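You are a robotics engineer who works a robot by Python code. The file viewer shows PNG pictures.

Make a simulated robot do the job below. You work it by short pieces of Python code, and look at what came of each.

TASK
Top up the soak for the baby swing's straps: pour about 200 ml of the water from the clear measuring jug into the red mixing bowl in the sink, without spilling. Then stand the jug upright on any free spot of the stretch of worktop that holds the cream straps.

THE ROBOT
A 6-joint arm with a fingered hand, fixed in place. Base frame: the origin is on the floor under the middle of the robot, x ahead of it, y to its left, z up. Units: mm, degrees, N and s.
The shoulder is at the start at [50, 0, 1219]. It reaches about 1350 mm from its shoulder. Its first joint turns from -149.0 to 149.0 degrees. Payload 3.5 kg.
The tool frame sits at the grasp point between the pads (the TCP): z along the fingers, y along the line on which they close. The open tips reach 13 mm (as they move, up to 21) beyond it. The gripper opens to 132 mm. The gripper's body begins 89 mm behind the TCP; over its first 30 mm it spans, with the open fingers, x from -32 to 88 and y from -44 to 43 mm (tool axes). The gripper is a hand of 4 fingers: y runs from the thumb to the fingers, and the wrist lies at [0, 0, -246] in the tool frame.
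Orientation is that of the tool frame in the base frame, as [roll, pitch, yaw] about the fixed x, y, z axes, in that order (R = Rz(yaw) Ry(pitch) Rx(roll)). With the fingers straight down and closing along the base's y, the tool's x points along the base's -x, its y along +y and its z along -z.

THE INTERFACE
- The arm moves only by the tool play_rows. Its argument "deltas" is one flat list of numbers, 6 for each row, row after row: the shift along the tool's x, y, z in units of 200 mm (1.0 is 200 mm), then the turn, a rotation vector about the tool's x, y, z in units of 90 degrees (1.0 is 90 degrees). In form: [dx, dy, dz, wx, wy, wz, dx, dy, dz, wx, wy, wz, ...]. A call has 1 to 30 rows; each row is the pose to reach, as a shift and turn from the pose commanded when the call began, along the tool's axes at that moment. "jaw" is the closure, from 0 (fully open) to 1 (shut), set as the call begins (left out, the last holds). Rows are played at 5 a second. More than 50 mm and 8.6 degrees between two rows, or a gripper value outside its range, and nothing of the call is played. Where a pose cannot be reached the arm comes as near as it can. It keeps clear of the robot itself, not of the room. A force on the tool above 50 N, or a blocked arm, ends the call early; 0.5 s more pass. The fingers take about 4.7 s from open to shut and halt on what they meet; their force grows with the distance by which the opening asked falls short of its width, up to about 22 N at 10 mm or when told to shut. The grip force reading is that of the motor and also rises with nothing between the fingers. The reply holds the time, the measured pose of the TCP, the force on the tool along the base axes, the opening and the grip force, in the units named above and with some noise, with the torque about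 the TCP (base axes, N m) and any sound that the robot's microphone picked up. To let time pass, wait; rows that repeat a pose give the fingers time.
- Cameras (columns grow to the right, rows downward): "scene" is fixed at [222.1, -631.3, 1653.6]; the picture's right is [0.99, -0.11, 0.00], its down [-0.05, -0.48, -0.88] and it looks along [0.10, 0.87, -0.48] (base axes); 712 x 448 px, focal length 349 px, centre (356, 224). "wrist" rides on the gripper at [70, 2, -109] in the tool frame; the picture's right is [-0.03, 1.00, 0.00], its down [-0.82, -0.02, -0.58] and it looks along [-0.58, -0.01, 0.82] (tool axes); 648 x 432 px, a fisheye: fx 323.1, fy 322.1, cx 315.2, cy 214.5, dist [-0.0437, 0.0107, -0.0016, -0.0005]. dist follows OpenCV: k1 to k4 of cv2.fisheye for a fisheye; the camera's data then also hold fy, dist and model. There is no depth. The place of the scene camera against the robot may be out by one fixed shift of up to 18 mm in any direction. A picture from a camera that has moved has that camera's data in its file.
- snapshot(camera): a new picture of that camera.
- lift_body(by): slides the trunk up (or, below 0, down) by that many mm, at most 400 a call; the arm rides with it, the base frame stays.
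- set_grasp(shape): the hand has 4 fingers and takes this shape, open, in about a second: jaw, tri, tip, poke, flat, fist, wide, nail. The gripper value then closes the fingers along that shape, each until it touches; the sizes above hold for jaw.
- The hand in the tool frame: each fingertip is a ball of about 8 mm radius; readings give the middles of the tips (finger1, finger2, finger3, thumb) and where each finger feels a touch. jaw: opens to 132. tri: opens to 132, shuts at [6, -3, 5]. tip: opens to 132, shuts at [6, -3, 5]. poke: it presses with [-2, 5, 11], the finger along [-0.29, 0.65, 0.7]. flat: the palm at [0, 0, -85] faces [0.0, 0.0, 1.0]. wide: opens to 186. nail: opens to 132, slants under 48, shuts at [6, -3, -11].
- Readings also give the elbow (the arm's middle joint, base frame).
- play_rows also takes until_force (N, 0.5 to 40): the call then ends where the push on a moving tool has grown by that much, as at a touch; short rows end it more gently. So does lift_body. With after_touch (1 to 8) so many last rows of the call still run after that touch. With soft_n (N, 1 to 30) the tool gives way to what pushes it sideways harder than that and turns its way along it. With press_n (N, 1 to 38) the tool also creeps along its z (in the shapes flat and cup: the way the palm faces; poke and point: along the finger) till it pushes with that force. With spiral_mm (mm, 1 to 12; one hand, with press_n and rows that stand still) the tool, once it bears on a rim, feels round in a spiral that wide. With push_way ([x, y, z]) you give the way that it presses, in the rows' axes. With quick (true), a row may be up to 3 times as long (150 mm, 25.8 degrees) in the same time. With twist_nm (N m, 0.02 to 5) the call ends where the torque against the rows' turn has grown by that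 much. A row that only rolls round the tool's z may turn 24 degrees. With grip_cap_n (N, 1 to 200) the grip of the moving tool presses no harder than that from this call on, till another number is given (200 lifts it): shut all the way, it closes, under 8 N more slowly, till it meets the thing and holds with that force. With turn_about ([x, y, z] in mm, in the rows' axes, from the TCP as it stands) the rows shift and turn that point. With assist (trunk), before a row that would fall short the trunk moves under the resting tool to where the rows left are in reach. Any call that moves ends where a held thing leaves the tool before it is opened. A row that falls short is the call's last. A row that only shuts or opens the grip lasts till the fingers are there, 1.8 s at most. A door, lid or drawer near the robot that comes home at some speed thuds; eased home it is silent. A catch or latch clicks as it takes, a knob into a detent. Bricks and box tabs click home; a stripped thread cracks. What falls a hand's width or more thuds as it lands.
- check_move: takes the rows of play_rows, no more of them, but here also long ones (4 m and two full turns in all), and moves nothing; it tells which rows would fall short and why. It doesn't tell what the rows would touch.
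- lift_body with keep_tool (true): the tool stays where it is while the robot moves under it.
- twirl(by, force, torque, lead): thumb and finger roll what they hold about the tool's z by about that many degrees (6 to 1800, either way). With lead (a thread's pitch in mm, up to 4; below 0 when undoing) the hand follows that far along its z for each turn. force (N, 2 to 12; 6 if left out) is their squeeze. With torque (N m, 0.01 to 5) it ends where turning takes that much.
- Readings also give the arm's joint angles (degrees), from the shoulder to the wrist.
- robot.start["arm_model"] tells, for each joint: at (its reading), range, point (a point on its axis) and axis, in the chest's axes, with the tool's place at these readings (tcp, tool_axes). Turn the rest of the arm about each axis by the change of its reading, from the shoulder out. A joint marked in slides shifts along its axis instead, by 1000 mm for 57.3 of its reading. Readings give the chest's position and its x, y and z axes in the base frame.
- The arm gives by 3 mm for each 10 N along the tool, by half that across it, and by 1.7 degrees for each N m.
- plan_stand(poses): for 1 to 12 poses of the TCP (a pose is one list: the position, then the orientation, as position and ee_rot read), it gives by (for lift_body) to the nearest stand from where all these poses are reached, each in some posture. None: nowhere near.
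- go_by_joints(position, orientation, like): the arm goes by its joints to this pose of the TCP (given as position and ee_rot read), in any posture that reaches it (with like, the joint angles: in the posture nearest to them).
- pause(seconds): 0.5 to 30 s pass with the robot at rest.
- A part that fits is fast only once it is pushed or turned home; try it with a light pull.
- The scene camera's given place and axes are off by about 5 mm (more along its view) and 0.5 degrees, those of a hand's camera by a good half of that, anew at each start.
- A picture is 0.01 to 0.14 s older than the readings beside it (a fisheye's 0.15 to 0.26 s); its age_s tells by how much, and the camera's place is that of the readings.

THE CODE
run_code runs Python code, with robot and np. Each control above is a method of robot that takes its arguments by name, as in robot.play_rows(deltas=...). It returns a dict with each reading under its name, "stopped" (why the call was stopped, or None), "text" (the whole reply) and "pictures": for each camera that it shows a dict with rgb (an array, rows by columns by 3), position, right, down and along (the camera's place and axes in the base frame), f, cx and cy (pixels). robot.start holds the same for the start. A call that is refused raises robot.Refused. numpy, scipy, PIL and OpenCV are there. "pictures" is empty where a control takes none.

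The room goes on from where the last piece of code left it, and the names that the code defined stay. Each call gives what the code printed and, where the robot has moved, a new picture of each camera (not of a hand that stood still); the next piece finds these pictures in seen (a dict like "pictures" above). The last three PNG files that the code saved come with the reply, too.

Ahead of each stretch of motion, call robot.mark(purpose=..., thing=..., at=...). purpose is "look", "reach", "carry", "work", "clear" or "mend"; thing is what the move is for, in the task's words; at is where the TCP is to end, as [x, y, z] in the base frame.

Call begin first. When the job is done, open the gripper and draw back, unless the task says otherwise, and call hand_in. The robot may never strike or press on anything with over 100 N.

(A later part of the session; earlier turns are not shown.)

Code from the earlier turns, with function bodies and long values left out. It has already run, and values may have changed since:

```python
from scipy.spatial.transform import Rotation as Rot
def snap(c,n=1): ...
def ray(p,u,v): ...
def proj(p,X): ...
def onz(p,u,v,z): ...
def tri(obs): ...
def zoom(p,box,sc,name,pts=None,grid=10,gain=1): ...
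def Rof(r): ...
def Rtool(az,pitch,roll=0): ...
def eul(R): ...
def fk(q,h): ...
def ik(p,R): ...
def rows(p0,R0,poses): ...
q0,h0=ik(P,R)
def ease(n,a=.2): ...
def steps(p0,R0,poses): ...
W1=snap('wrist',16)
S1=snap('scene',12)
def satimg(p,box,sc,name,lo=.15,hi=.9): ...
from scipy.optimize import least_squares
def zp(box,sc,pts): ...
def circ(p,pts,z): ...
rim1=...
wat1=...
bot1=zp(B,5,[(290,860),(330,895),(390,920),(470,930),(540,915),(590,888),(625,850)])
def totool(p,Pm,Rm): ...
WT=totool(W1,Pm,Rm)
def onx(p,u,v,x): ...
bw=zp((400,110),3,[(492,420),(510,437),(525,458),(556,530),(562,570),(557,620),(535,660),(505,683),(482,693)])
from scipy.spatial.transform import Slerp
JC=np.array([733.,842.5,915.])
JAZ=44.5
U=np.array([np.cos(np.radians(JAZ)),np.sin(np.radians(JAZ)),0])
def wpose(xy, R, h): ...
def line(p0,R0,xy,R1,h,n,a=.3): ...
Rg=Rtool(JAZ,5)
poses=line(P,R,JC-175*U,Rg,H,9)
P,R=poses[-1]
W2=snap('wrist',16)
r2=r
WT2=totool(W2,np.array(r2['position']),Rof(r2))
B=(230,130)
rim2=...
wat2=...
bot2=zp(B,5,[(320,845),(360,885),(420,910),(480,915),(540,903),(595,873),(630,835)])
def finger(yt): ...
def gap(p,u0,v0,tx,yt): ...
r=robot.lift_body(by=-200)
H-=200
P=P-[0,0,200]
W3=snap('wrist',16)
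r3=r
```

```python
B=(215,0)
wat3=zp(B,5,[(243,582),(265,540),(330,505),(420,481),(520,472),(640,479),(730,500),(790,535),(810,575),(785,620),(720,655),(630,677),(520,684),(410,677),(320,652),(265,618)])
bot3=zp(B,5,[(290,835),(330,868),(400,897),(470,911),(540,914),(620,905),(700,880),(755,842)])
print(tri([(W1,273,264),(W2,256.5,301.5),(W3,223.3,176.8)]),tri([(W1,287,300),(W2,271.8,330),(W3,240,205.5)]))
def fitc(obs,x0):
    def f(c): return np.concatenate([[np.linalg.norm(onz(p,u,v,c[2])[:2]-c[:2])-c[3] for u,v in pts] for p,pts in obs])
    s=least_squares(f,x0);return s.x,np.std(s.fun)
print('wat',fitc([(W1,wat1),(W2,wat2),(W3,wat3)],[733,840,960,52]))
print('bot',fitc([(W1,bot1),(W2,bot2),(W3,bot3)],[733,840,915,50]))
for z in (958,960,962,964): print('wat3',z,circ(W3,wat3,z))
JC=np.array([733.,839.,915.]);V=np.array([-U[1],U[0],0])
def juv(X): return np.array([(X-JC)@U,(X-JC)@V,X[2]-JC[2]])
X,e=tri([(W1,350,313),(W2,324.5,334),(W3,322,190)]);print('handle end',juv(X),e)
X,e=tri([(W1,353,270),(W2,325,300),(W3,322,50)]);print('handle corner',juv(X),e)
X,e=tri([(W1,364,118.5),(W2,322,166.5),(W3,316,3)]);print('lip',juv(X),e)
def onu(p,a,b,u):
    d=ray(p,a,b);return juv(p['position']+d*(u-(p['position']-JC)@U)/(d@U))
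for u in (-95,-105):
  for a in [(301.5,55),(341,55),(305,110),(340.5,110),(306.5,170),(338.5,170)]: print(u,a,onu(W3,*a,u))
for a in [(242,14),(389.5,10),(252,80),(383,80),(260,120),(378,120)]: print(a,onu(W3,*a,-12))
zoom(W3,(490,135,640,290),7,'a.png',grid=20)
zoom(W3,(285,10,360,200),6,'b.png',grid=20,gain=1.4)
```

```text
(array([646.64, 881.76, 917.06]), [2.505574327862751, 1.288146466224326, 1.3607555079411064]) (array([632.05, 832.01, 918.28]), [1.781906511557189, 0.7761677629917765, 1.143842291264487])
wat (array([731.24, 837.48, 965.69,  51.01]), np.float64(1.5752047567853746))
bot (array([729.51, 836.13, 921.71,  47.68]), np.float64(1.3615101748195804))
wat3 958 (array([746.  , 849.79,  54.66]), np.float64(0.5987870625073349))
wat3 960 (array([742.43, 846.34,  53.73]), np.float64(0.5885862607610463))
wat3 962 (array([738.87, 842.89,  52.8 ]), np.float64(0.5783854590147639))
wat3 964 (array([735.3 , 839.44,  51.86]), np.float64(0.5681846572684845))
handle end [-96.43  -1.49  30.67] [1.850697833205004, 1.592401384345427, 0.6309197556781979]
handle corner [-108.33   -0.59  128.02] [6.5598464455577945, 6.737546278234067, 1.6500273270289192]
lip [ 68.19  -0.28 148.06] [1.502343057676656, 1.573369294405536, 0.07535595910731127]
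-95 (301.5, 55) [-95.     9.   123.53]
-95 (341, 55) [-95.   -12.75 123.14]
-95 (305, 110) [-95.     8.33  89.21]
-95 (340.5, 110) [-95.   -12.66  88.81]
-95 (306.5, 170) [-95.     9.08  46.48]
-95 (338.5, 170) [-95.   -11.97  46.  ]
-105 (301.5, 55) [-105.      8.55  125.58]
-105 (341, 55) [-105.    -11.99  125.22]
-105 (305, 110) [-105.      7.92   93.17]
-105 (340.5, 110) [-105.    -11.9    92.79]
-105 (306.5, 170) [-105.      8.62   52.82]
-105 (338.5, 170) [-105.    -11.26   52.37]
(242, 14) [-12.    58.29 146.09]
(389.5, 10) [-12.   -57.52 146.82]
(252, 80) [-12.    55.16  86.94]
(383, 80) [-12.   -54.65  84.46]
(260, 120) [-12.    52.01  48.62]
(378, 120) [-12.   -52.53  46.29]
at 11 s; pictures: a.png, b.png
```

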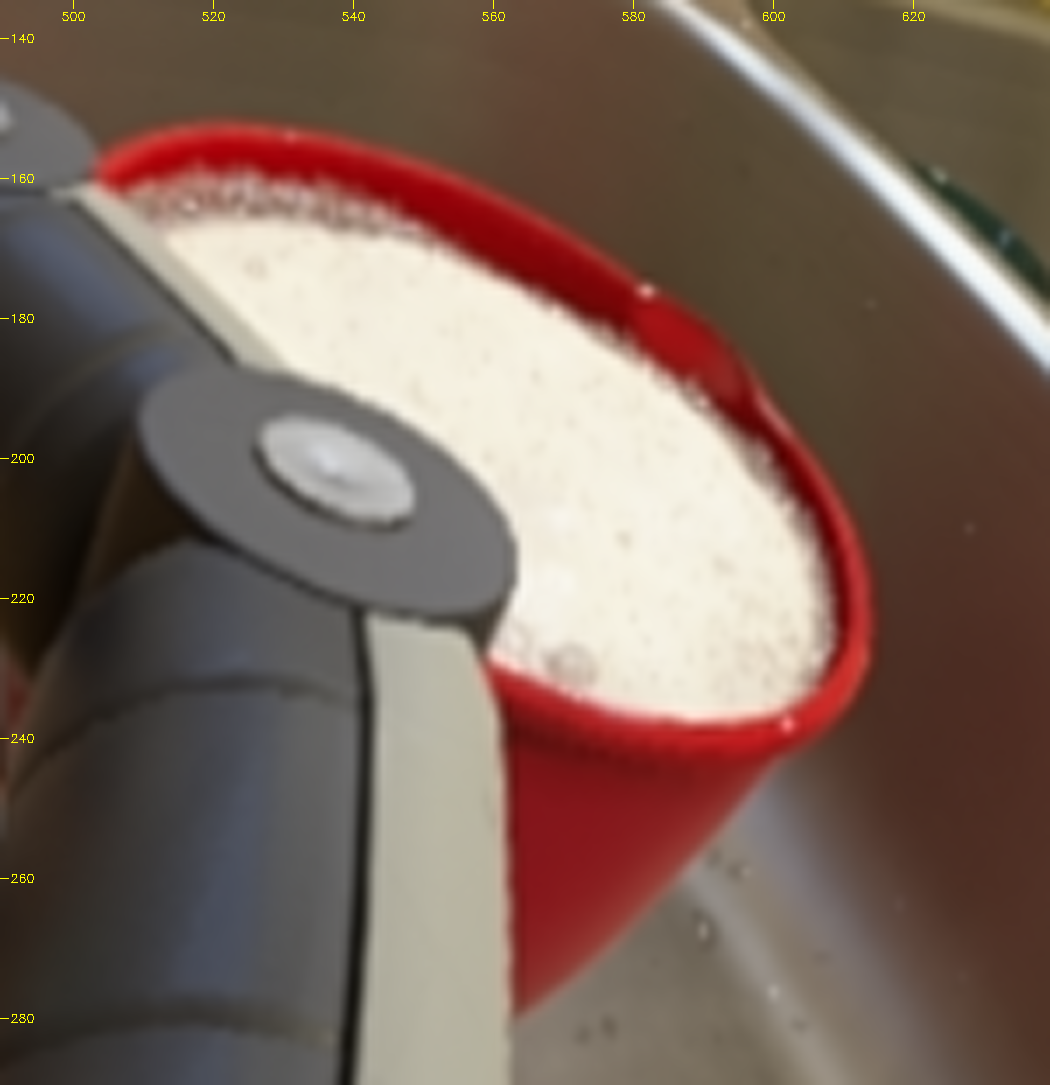

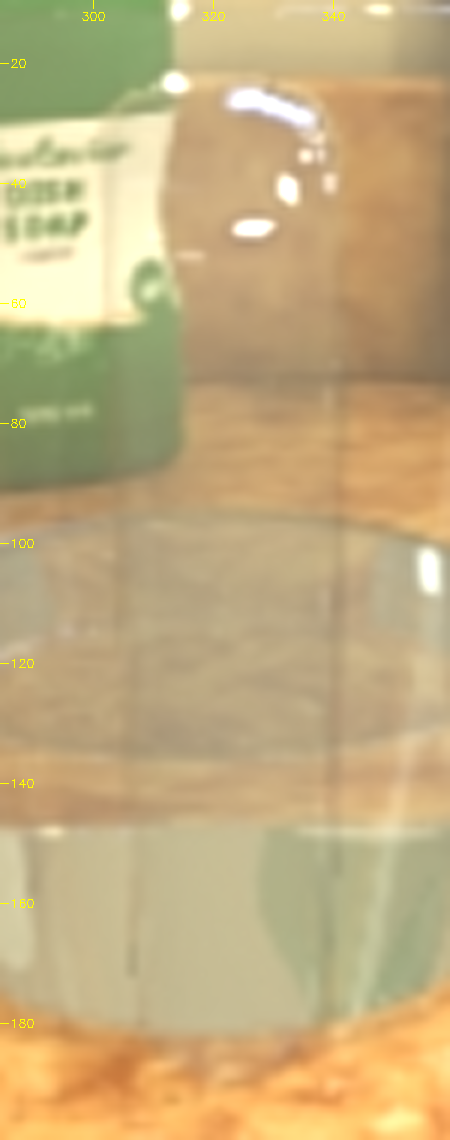

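```python
bw3=zp((490,135),7,[(100,157),(150,132),(220,121),(300,129),(400,157),(500,200),(590,251),(800,440),(845,510),(872,590),(868,670),(830,715)])
print('bowl',fitc([(W1,bw),(W3,bw3)],[930,614,889,92]))
for z in (885,890,895):print(z,circ(W3,bw3,z))
poses=line(P,R,JC-30*U+1*V,Rg,H,16,.45)
print(ik(*poses[-1]))
robot.mark(purpose='reach',thing='clear measuring jug',at=[float(x) for x in poses[-1][0]])
r=robot.play_rows(deltas=rows(P,R,poses),jaw=0)
P,R=poses[-1];print(P,eul(R));print(r['text'])
W4=snap('wrist',16);r4=r
zoom(W4,(0,0,648,432),2,'a.png',grid=50,gain=1.2);satimg(W4,(0,0,648,432),2,'b.png',.2,.9)
S4=snap('scene',10);zoom(S4,(370,160,460,230),12,'c.png')
```

```text
bowl (array([930.46, 612.69, 889.7 ,  91.12]), np.float64(1.1306465198637428))
885 (array([939.39, 611.4 ,  94.28]), np.float64(0.9110654202400678))
890 (array([928.81, 612.34,  91.8 ]), np.float64(0.8871403829438356))
895 (array([918.23, 613.28,  89.32]), np.float64(0.8632153456476359))
(array([-53.08,   0.  ,   9.42,   9.42, -59.62,  -9.92, 149.99]), np.float64(1019.6000000000001))
[710.9  818.69 998.12] [-180.   -85.    44.5]
time: 14.7
position: [708.5, 817.3, 997.2]
ee_rot: [-179.6, -84.9, 44.2]
force: [0.7, 0.2, 0.3]
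ft_torque: [0.0, -0.04, 0.0]
width: 131.8
grasp_force: 0.0
shape: jaw
fingertips: [[18.2, 74.5, 5.2], [-17.6, 74.0, 4.8], [-17.6, -73.9, 5.0], [17.6, -73.9, 5.5]]
joint angles: [-53.2, 0.0, 8.2, 10.5, -59.6, -10.0, 150.1]
elbow: [475.6, 566.0, 1019.6]
joints allow a turn about the tool's z of: [20.0, -320.0]
trunk travel left (down, up): [-684.0, 286.0]
chest position: [0.1, -1.0, 1020.2]
chest axes: [[1.0, 0.0, -0.0001], [0.0, 1.0, 0.0], [0.0001, 0.0, 1.0]]
at 15 s; pictures: scene, wrist, a.png, b.png, c.png
```

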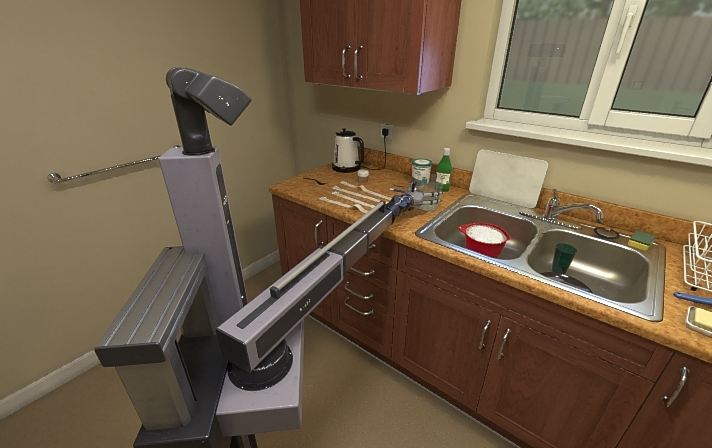

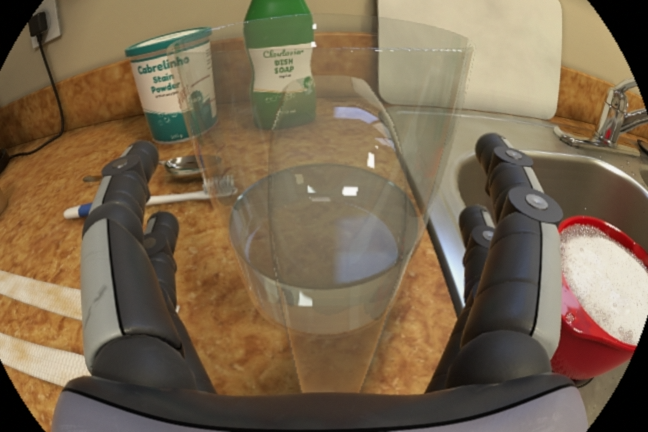

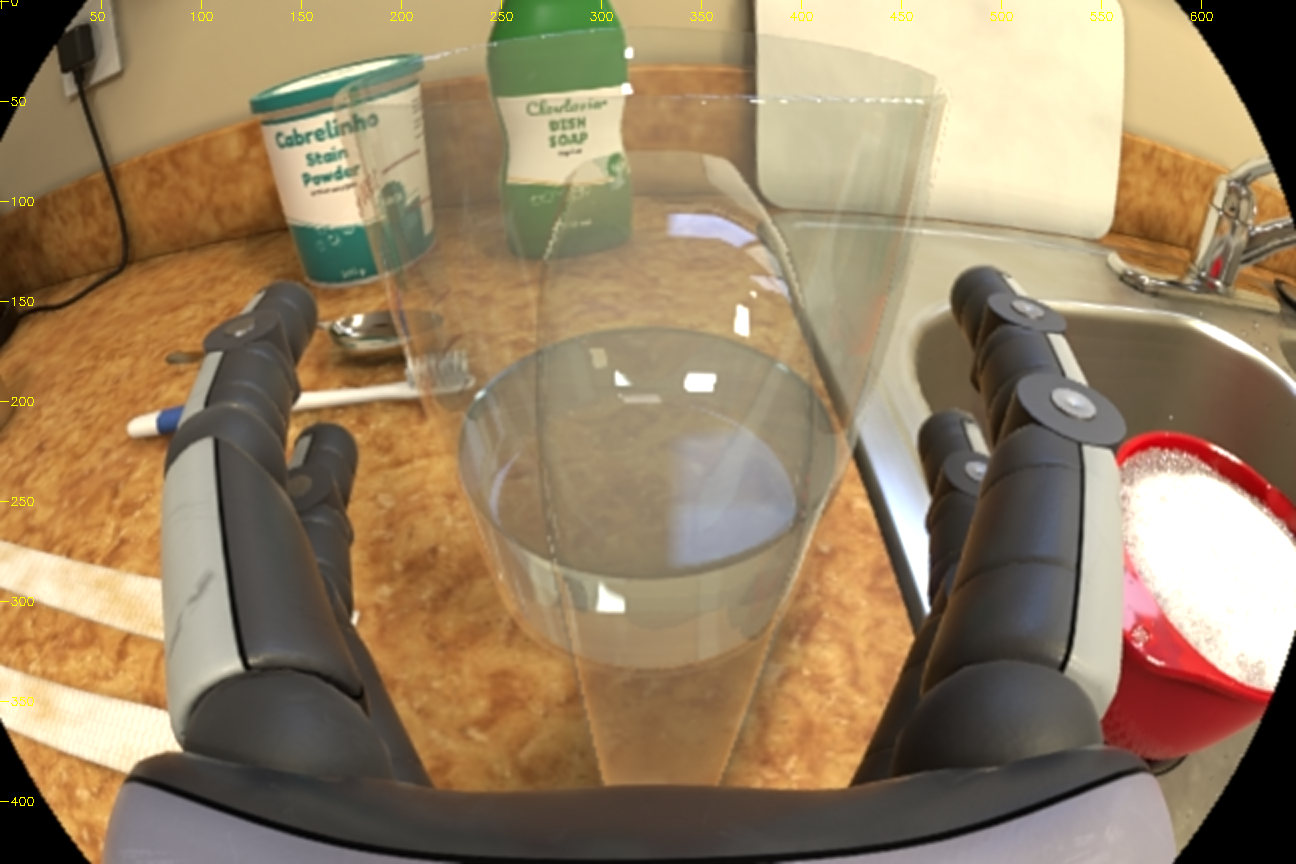

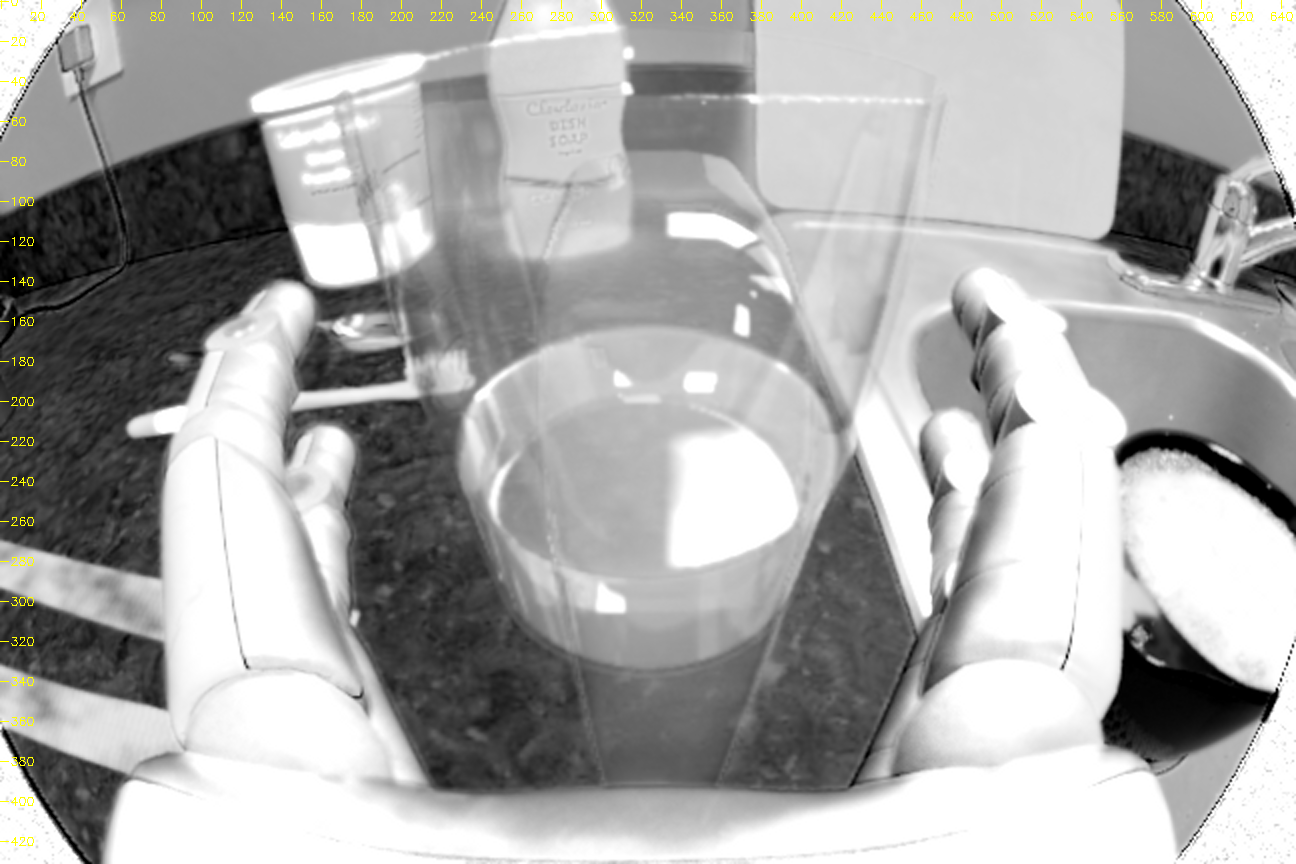

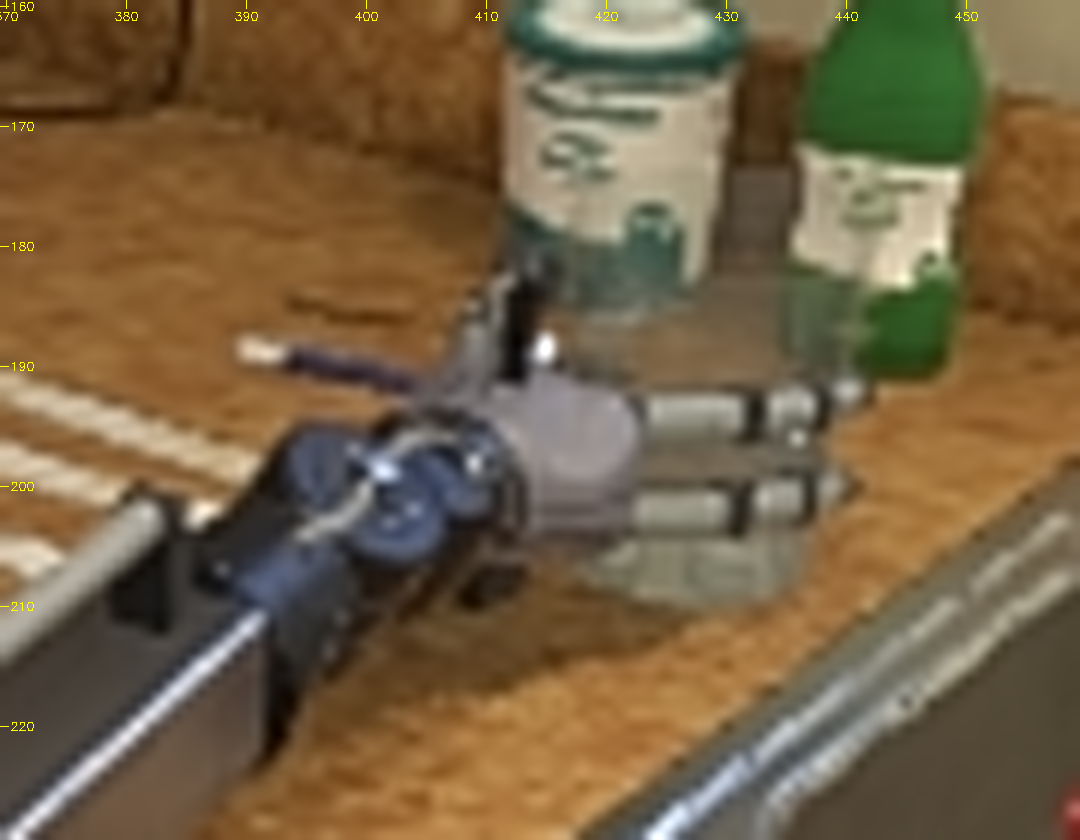

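```python
B=(0,0)
wat4=zp(B,2,[(458,450),(475,400),(520,360),(580,335),(650,326),(730,338),(790,368),(825,408),(838,455),(820,505),(770,548),(700,574),(640,579),(570,568),(510,538),(472,495)])
bot4=zp(B,2,[(510,610),(545,640),(590,662),(645,670),(700,662),(745,643)])
print('wat',fitc([(W1,wat1),(W2,wat2),(W3,wat3),(W4,wat4)],[733,840,960,52]),fitc([(W3,wat3),(W4,wat4)],[733,840,960,52]))
print('bot',fitc([(W1,bot1),(W2,bot2),(W3,bot3),(W4,bot4)],[733,840,915,50]))
# refine the camera's mount from all views
Pm4=np.array(r4['position']);Rm4=Rof(r4);WT4=totool(W4,Pm4,Rm4);print(WT4['position'],WT2['position'],WT['position'])
Cm=np.c_[WT4['right'],WT4['down'],WT4['along']]
def fix(p,c):
    q=dict(p);M=np.c_[p['right'],p['down'],p['along']]
    q['position']=p['position']+M@c[3:6];M=M@Rot.from_rotvec(np.radians(c[:3])).as_matrix()
    q['right'],q['down'],q['along']=M.T;return q
tips=np.array([[18,74,5],[-18,74,5],[-18,-74,5],[18,-74,5]]);tippx=np.array([[491.5,149.5],[473,219.5],[163.5,226],[141.3,157]])
def res(x):
    c=x[:6];o=[c[:3]/.4,c[3:]/2]
    for i,obs in enumerate([[(W1,wat1),(W2,wat2),(W3,wat3),(W4,wat4)],[(W1,bot1),(W2,bot2),(W3,bot3),(W4,bot4)],[(W1,rim1),(W2,rim2)]]):
        for p,pts in obs:
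            q=fix(p,c);t=np.linspace(0,2*np.pi,1441)
            C=proj(q,np.c_[x[6]+x[9+2*i]*np.cos(t),x[7]+x[9+2*i]*np.sin(t),t*0+x[8+2*i]])
            T=np.gradient(C,axis=0);T/=np.linalg.norm(T,axis=1)[:,None]
            for a in pts:
                j=np.linalg.norm(C-a,axis=1).argmin();d=C[j]-a;o.append([(d[0]*T[j,1]-d[1]*T[j,0])/3])
    o.append((proj(fix(WT4,c),tips)-tippx).ravel()/2)
    return np.concatenate(o)
s=least_squares(res,[0,0,0,0,0,0,732,838,965,51,920,48,1062,59]);print(s.x,np.std(s.fun));CAL=s.x[:6];JF=s.x[6:]
Q=fix(W4,CAL)
cw=circ(Q,wat4,JF[2]);print(cw,circ(Q,bot4,JF[4]))
print('axis in tool',Rm4.T@(np.r_[cw[0][:2],997]-Pm4))
QT=fix(WT4,CAL)
for a,b in [((537,400),(832,400)),((548,520),(818,520)),((568,620),(783,620)),((585,700),(752,700)),((602,780),(721,780))]:
    a,b=zp(B,2,[a,b]);d1=ray(QT,*a);d2=ray(QT,*b)
    d1/=np.hypot(d1[0],d1[2]);d2/=np.hypot(d2[0],d2[2]);k=20.7/(d2[1]-d1[1])
    X=QT['position']+k*(d1+d2)/2;print(X,juv(Pm4+Rm4@X))
print('bowl',fitc([(fix(W1,CAL),bw),(fix(W3,CAL),bw3)],[930,614,889,92]))
```

```text
wat (array([731.79, 837.77, 965.52,  51.  ]), np.float64(1.436020363732015)) (array([733.77, 838.45, 964.71,  51.38]), np.float64(0.5234860193473887))
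bot (array([730.7 , 837.19, 921.03,  48.26]), np.float64(1.313007186433813))
[  69.46    0.09 -107.01] [  68.16    2.21 -108.8 ] [  68.1     2.34 -107.48]
[   0.15    0.18   -0.01    0.07    3.49    1.41  732.49  837.36  962.05   51.09  917.54   49.5  1057.44   59.71] 0.3994381121137528
(array([732.79, 837.21,  51.04]), np.float64(0.22153610349056543)) (array([733.48, 838.55,  50.68]), np.float64(0.16094200296035122))
axis in tool [ 2.58  2.88 31.17]
[ 42.11   3.54 -70.59] [-99.25  -1.99 130.41]
[ 32.46   3.51 -72.52] [-102.02   -1.96  120.98]
[ 16.67   3.4  -69.9 ] [-100.82   -1.83  105.02]
[ -4.26   3.24 -66.57] [-99.36  -1.66  83.87]
[-41.19   3.01 -61.86] [-97.95  -1.41  46.67]
bowl (array([931.21, 610.87, 887.12,  91.43]), np.float64(1.052407097994289))
at 15 s; pictures: none, as the robot has not moved
```

```python
poses=line(P,R,P+13*U-2.5*V,Rg,H,4,.4)
robot.mark(purpose='reach',thing='clear measuring jug',at=[float(x) for x in poses[-1][0]])
r=robot.play_rows(deltas=rows(P,R,poses));P,R=poses[-1];print(r['text'])
W5=snap('wrist',6);r5=r
tare=robot.pause(seconds=1.5);print(tare['text'])
r=robot.play_rows(deltas=[0]*6*4,jaw=1);print(r['text'])
W6=snap('wrist',12);r6=r
zoom(W5,(0,0,648,432),2,'a.png',grid=50,gain=1.2);zoom(W6,(0,0,648,432),2,'b.png',grid=50,gain=1.2)
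```

```text
time: 15.8
position: [720.7, 826.1, 997.0]
ee_rot: [-179.6, -84.9, 44.1]
force: [-0.4, 0.1, -0.4]
ft_torque: [0.0, 0.02, -0.01]
width: 131.8
grasp_force: 0.0
shape: jaw
fingertips: [[18.2, 74.5, 5.2], [-17.6, 74.0, 4.8], [-17.6, -73.9, 5.0], [17.6, -73.9, 5.5]]
joint angles: [-52.9, 0.0, 8.6, 10.9, -58.8, -9.8, 149.2]
elbow: [486.2, 574.4, 1019.5]
joints allow a turn about the tool's z of: [20.0, -320.0]
trunk travel left (down, up): [-684.0, 286.0]
chest position: [0.1, -1.0, 1020.2]
chest axes: [[1.0, 0.0, 0.0], [0.0, 1.0, 0.0], [0.0, 0.0, 1.0]]
time: 17.3
position: [720.7, 826.0, 997.1]
ee_rot: [-179.6, -84.9, 44.2]
force: [0.4, -0.7, -0.2]
mean force: [0.13, 0.32, -0.16]
ft_torque: [0.0, 0.01, -0.02]
width: 131.8
grasp_force: 0.1
shape: jaw
fingertips: [[18.2, 74.5, 5.2], [-17.6, 74.0, 4.8], [-17.6, -73.9, 5.0], [17.6, -73.9, 5.5]]
joint angles: [-52.9, 0.0, 8.6, 10.9, -58.8, -9.8, 149.2]
elbow: [481.4, 571.0, 1018.2]
trunk travel left (down, up): [-684.0, 286.0]
chest position: [0.1, -1.0, 1020.2]
chest axes: [[1.0, 0.0, 0.0], [0.0, 1.0, 0.0], [0.0, 0.0, 1.0]]
time: 19.7
position: [720.6, 825.9, 997.1]
ee_rot: [-179.6, -84.9, 44.1]
force: [-0.3, -0.2, -0.4]
mean force: [-0.23, -0.17, 0.12]
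ft_torque: [0.02, -0.02, 0.01]
width: 100.5
grasp_force: 21.9
shape: jaw
fingertips: [[18.0, 60.2, 6.2], [-18.2, 56.6, 5.1], [-18.2, -57.5, 5.0], [18.2, -60.1, 4.4]]
touch: [[19.7, 55.4, 6.8], [-17.7, 52.2, 5.8], [-18.5, -52.0, 5.3], [19.2, -54.9, 5.9]]
joint angles: [-52.9, 0.0, 8.6, 10.9, -59.0, -9.8, 149.4]
elbow: [481.4, 571.0, 1018.2]
joints allow a turn about the tool's z of: [20.0, -320.0]
trunk travel left (down, up): [-684.0, 286.0]
chest position: [0.2, -0.9, 1020.2]
chest axes: [[1.0, 0.0, -0.0001], [0.0, 1.0, -0.0001], [0.0001, 0.0001, 1.0]]
at 20 s; pictures: scene, wrist, a.png, b.png
```

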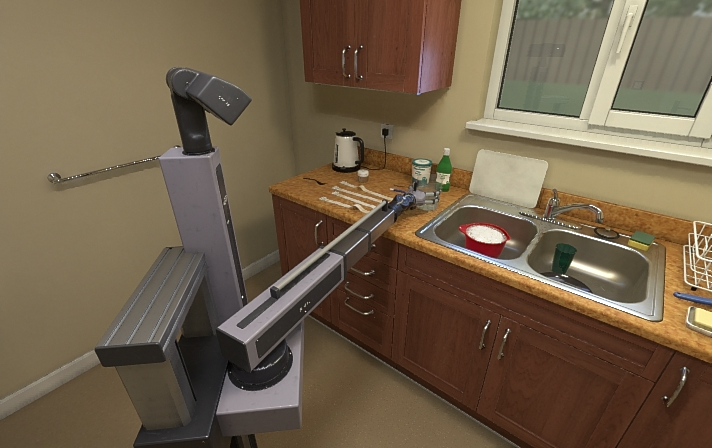

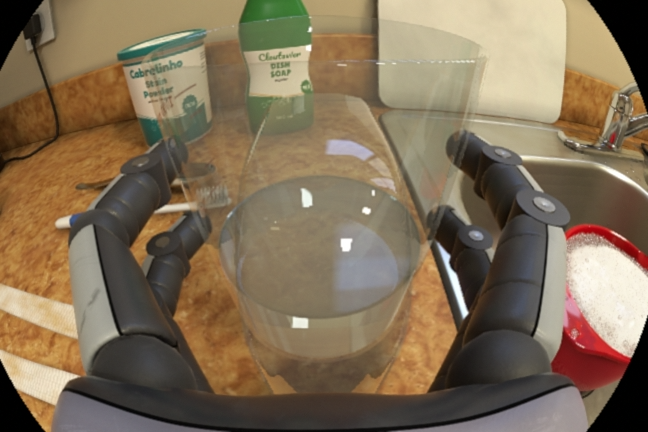

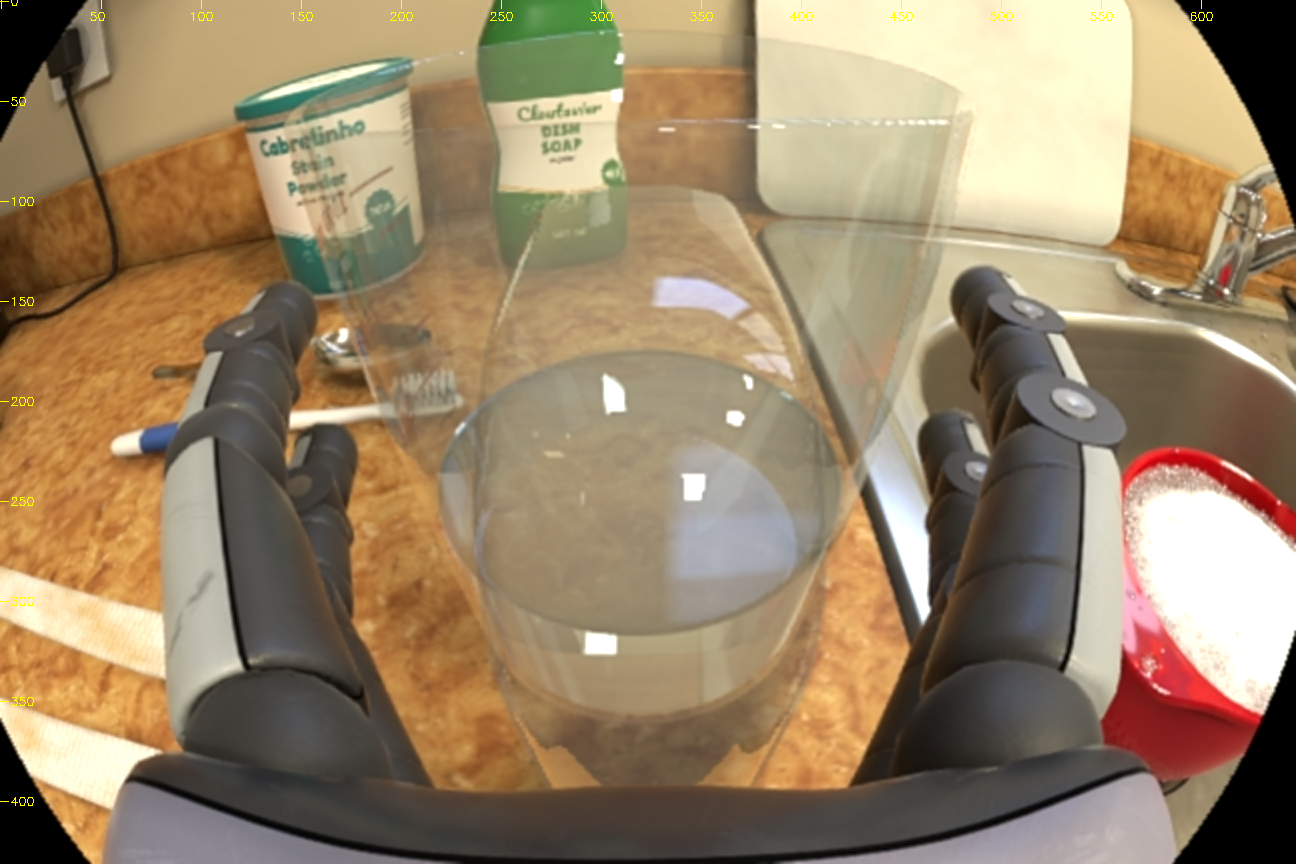

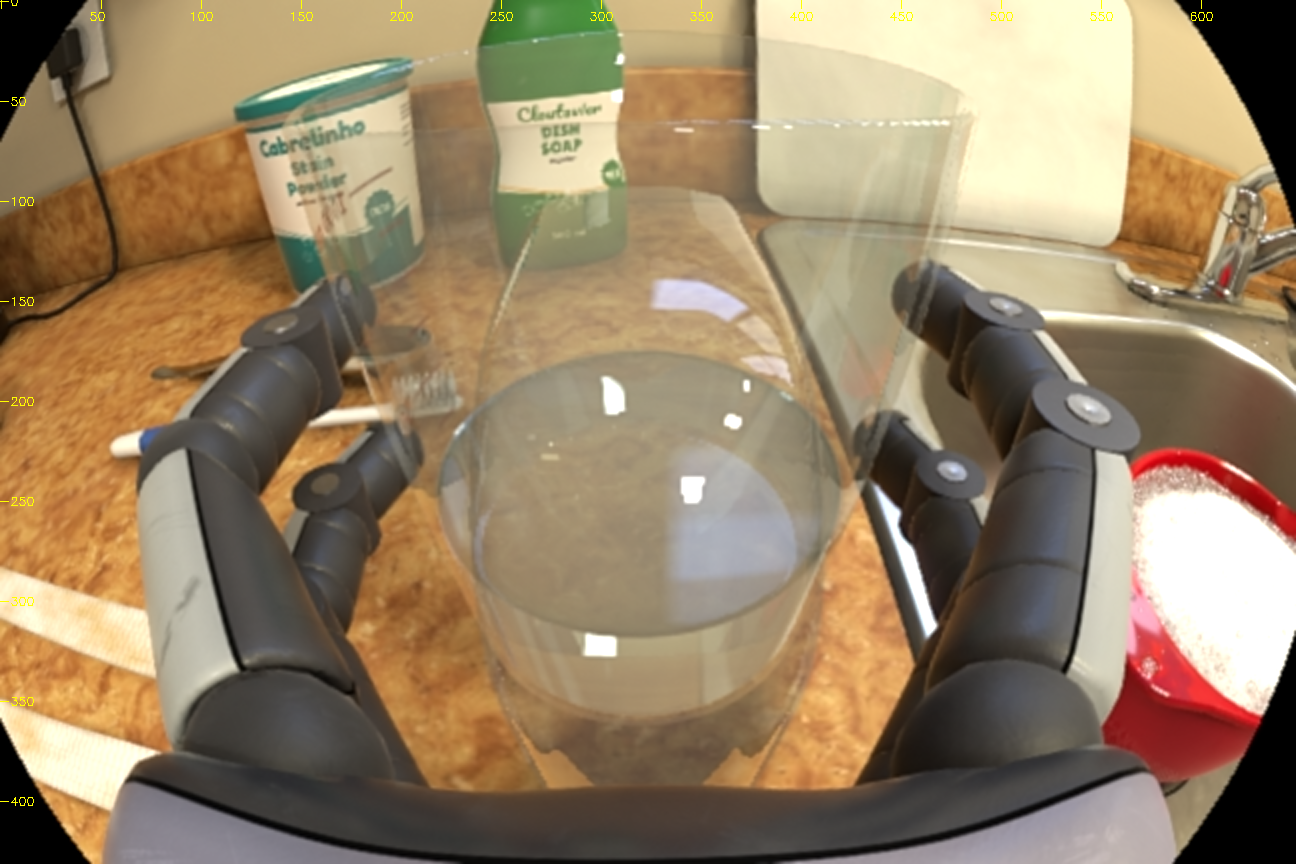

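```python
Pg=P.copy();Hg=H
robot.mark(purpose='carry',thing='clear measuring jug',at=[float(x) for x in P+[0,0,230]])
r=robot.lift_body(by=30);H+=30;P=P+[0,0,30];print(r['text'])
W7a=snap('wrist',8)
w0=robot.pause(seconds=3);print(w0['text'])
W7=snap('wrist',12);r7=w0
zoom(W7a,(0,0,648,432),2,'a.png',grid=50,gain=1.2);zoom(W7,(0,0,648,432),2,'b.png',grid=50,gain=1.2)
```

```text
time: 20.7
position: [719.4, 828.7, 1026.6]
ee_rot: [-179.6, -84.9, 44.1]
force: [-0.3, 0.1, -4.5]
ft_torque: [-0.06, 0.04, 0.02]
width: 100.5
grasp_force: 22.1
shape: jaw
fingertips: [[18.0, 60.2, 6.2], [-18.2, 56.6, 5.1], [-18.2, -57.5, 5.0], [18.2, -60.1, 4.4]]
touch: [[19.1, 55.3, 7.1], [-17.5, 52.1, 6.1], [-18.8, -51.8, 6.4], [19.5, -55.2, 6.9]]
joint angles: [-52.9, 0.0, 8.6, 10.9, -59.2, -9.8, 149.6]
elbow: [483.7, 575.5, 1050.0]
trunk travel left (down, up): [-714.0, 256.0]
chest position: [-0.6, 0.6, 1049.2]
chest axes: [[1.0, 0.0, -0.0004], [0.0, 1.0, -0.0005], [0.0004, 0.0005, 1.0]]
time: 23.7
position: [719.3, 828.5, 1026.8]
ee_rot: [-179.6, -85.0, 44.2]
force: [0.1, 0.2, -5.4]
mean force: [0.01, -0.04, -4.93]
ft_torque: [-0.04, 0.05, 0.01]
width: 100.5
grasp_force: 22.1
shape: jaw
fingertips: [[18.0, 60.2, 6.2], [-18.2, 56.6, 5.1], [-18.2, -57.5, 5.0], [18.2, -60.1, 4.4]]
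touch: [[18.8, 55.0, 6.8], [-18.3, 51.1, 6.3], [-18.0, -52.4, 6.4], [19.3, -55.0, 5.5]]
joint angles: [-52.9, 0.0, 8.6, 10.9, -59.3, -9.8, 149.7]
elbow: [483.7, 575.5, 1050.0]
trunk travel left (down, up): [-714.0, 256.0]
chest position: [-0.7, 0.4, 1049.2]
chest axes: [[1.0, 0.0, -0.0003], [0.0, 1.0, -0.0004], [0.0003, 0.0004, 1.0]]
at 24 s; pictures: scene, wrist, a.png, b.png
```

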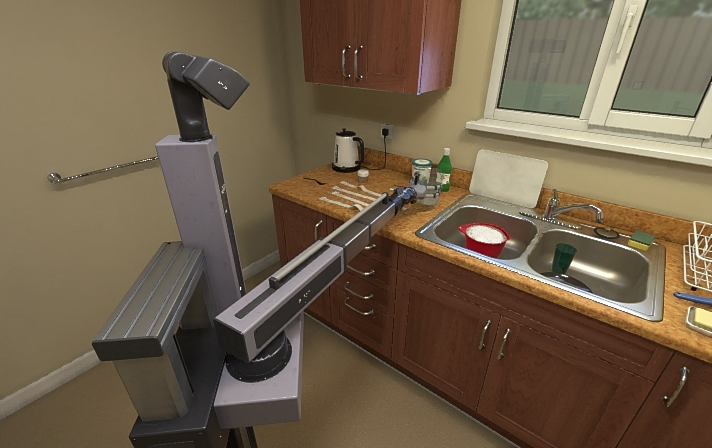

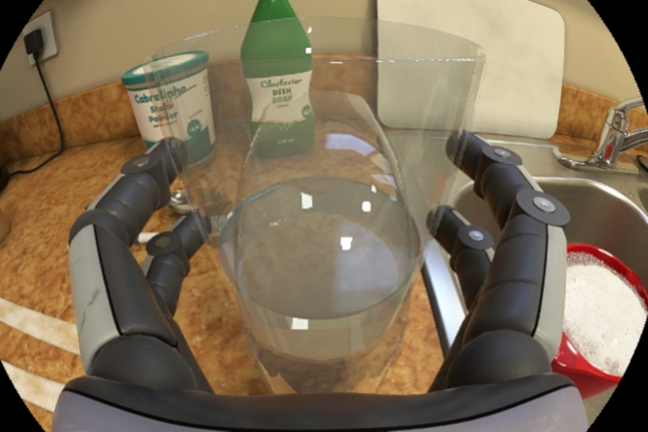

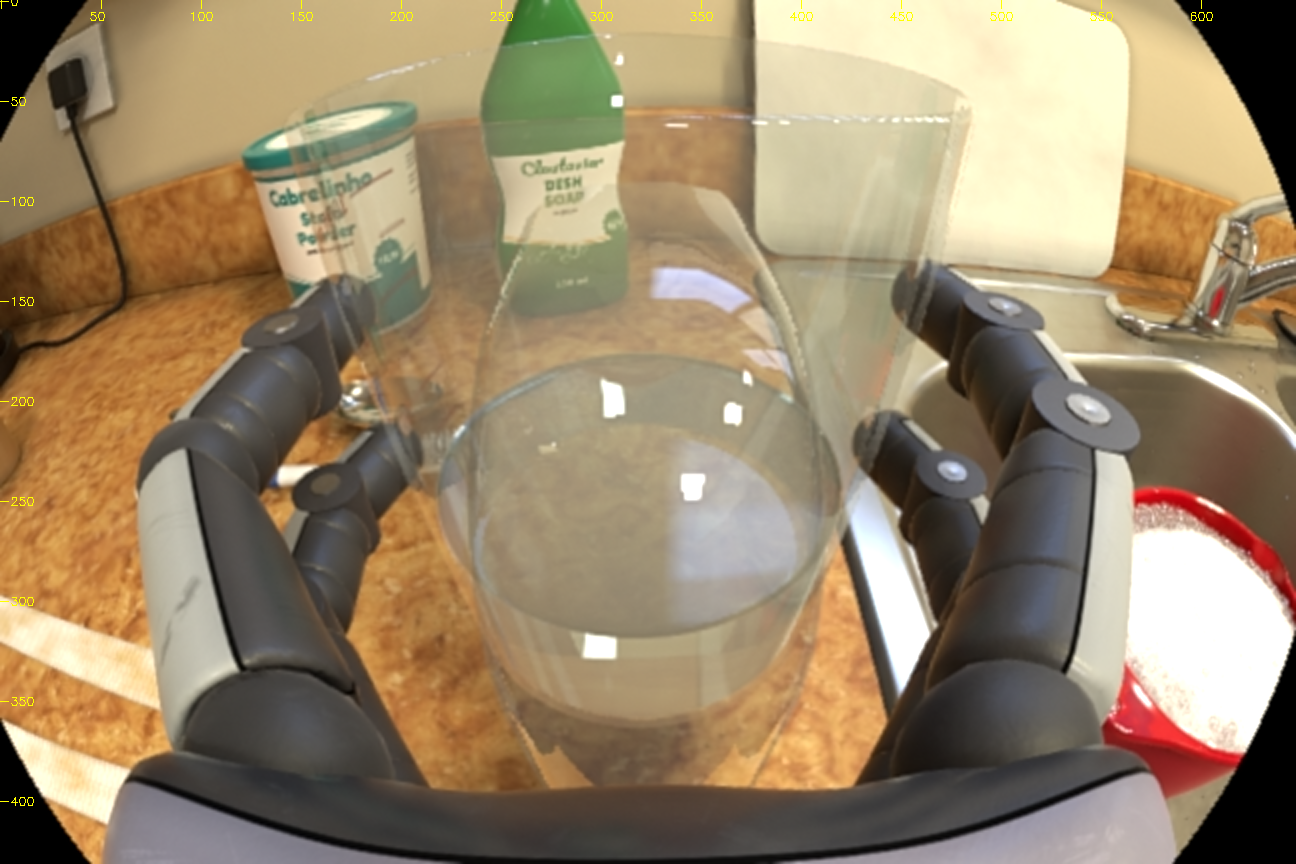

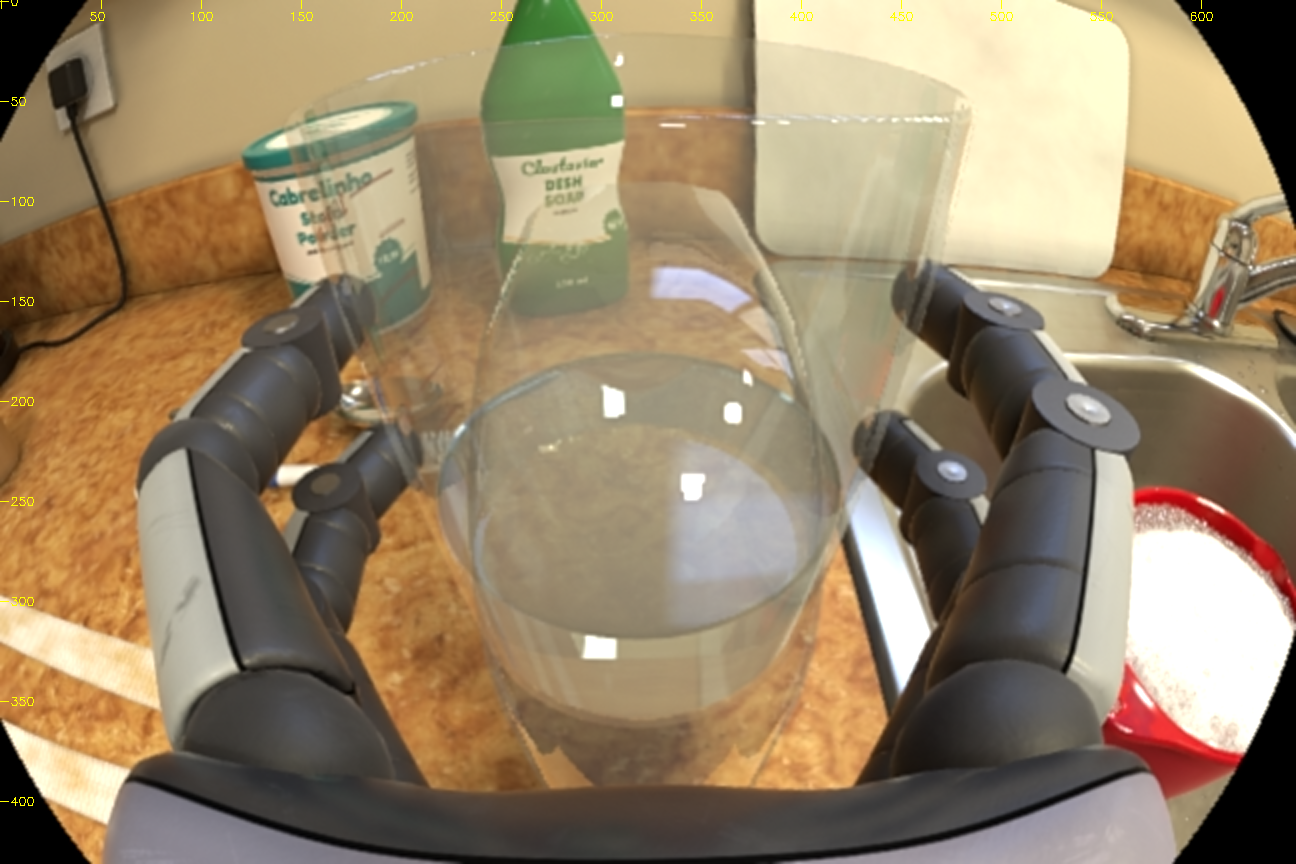

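```python
QT=fix(WT,CAL)  # camera in the tool frame (mean of the views)
Ts=[totool(fix(W,CAL),np.array(rr['position']),Rof(rr)) for W,rr in [(W2,r2),(W3,r3),(W4,r4),(W5,r5),(W6,r6),(W7,r7)]]
for k in('position','right','down','along'): QT[k]=np.mean([t[k] for t in Ts],0)
print(QT['position'],np.std([t['position'] for t in Ts],0))
def jug2tool(X,g):  # g: TCP's u, v, the tool's pitch to the jug, side shift
    X=np.atleast_2d(X);c,s=np.cos(np.radians(g[2])),np.sin(np.radians(g[2]));du=X[:,0]-g[0];dv=X[:,2]-g[1]
    return np.c_[du*s+dv*c,-X[:,1]+g[3],du*c-dv*s]
G=np.array([-16.5,79.7,5.6,0.3])
t=np.linspace(0,2*np.pi,121)
def ring(rad,v): return np.c_[rad*np.cos(t),rad*np.sin(t),0*t+v]
pts=np.vstack([proj(QT,jug2tool(x,G)) for x in (ring(59.7,140),ring(51.1,44.5),ring(49.5,0),[[72,0,140]])])
zoom(W7,(120,0,520,400),3,'a.png',pts,grid=50,gain=1.2)
print('lip',[juv(onz(fix(W,CAL),*a,1057.4)) for W,a in [(W1,(364,118.5)),(W2,(322,166.5))]], juv(tri([(fix(W1,CAL),364,118.5),(fix(W2,CAL),322,166.5),(fix(W5,CAL),316,14.5)])[0]),juv(np.r_[JF[:2],1057.4]))
gu,gw,gv=np.meshgrid(np.arange(-60,75,1.)+.5,np.arange(0,60,1.)+.5,np.arange(2.5,140,.5)+.25,indexing='ij')
rin=48+10*(gv-2.5)/137.5
ins=np.hypot(gu,gw)<rin
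ins2=np.hypot(gu,gw)<rin+12*np.exp(-(np.arctan2(gw,gu)/.3)**2)*np.clip((gv-110)/30,0,1)**2
def vol(th,lip,m):
    s,c=np.sin(np.radians(th)),np.cos(np.radians(th))
    return (((gv[m]-lip[1])*c-(gu[m]-lip[0])*s)<0).sum()/1000
print('V0',(gv[ins]<44.5).sum()/1000)
for th in range(54,82,2): print(th,vol(th,(58,140),ins),vol(th,(70,140),ins2))
for a in [(402,240),(410,300),(425,370),(570,238),(597,290),(615,350),(600,400),(585,417)]: 
    X=onz(fix(W2,CAL),*a,918);print(a,X,(X[:2]-[931,611])@[.745,.667],(X[:2]-[931,611])@[-.667,.745])
for a in [(440,238),(460,246),(480,252),(500,257.5)]:
    X=onz(S1,*a,918)+[9,0,0];print(a,X,(X[:2]-[931,611])@[.745,.667],(X[:2]-[931,611])@[-.667,.745])
```

```text
[  64.89    1.25 -109.01] [0.69 1.18 0.92]
lip [array([ 72.65,  -0.17, 142.4 ]), array([ 71.62,  -3.12, 142.4 ])] [ 72.98  -1.67 141.89] [ -1.51  -0.81 142.4 ]
V0 323.766
54 486.733 354.804
56 442.383 310.54
58 398.791 268.584
60 356.234 228.766
62 315.426 191.748
64 276.369 157.449
66 239.04 125.845
68 203.739 97.103
70 170.19 71.285
72 139.284 49.074
74 110.234 30.119
76 83.769 15.374
78 59.732 5.217
80 38.56 0.372
(402, 240) [877.43 800.45 918.  ] 86.45555489015871 176.8699139270949
(410, 300) [787.51 726.96 918.  ] -29.558083999512746 182.09560240090866
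(425, 370) [713.23 652.63 918.  ] -134.4730337486833 176.2706072837326
(570, 238) [1117.07  527.33  918.  ] 82.81738283386858 -186.4454639236748
(597, 290) [1014.57  443.68  918.  ] -49.34149248097903 -180.3997210964712
(615, 350) [909.47 379.4  918.  ] -170.51846038478854 -158.1759015108447
(600, 400) [810.52 388.47 918.  ] -238.18735970652185 -85.42335538250862
(585, 417) [774.06 407.74 918.  ] -252.49221480190508 -46.75328664160558
(440, 238) [704.52 544.24 918.  ] -213.25768645747223 101.3242689442392
(460, 246) [763.19 476.68 918.  ] -214.61136782788026 11.856094858323655
(480, 252) [823.37 427.15 918.  ] -202.81184601463156 -65.17726544650174
(500, 257.5) [881.89 383.4  918.  ] -188.40131033675524 -136.80700900110565
at 24 s; pictures: a.png
```

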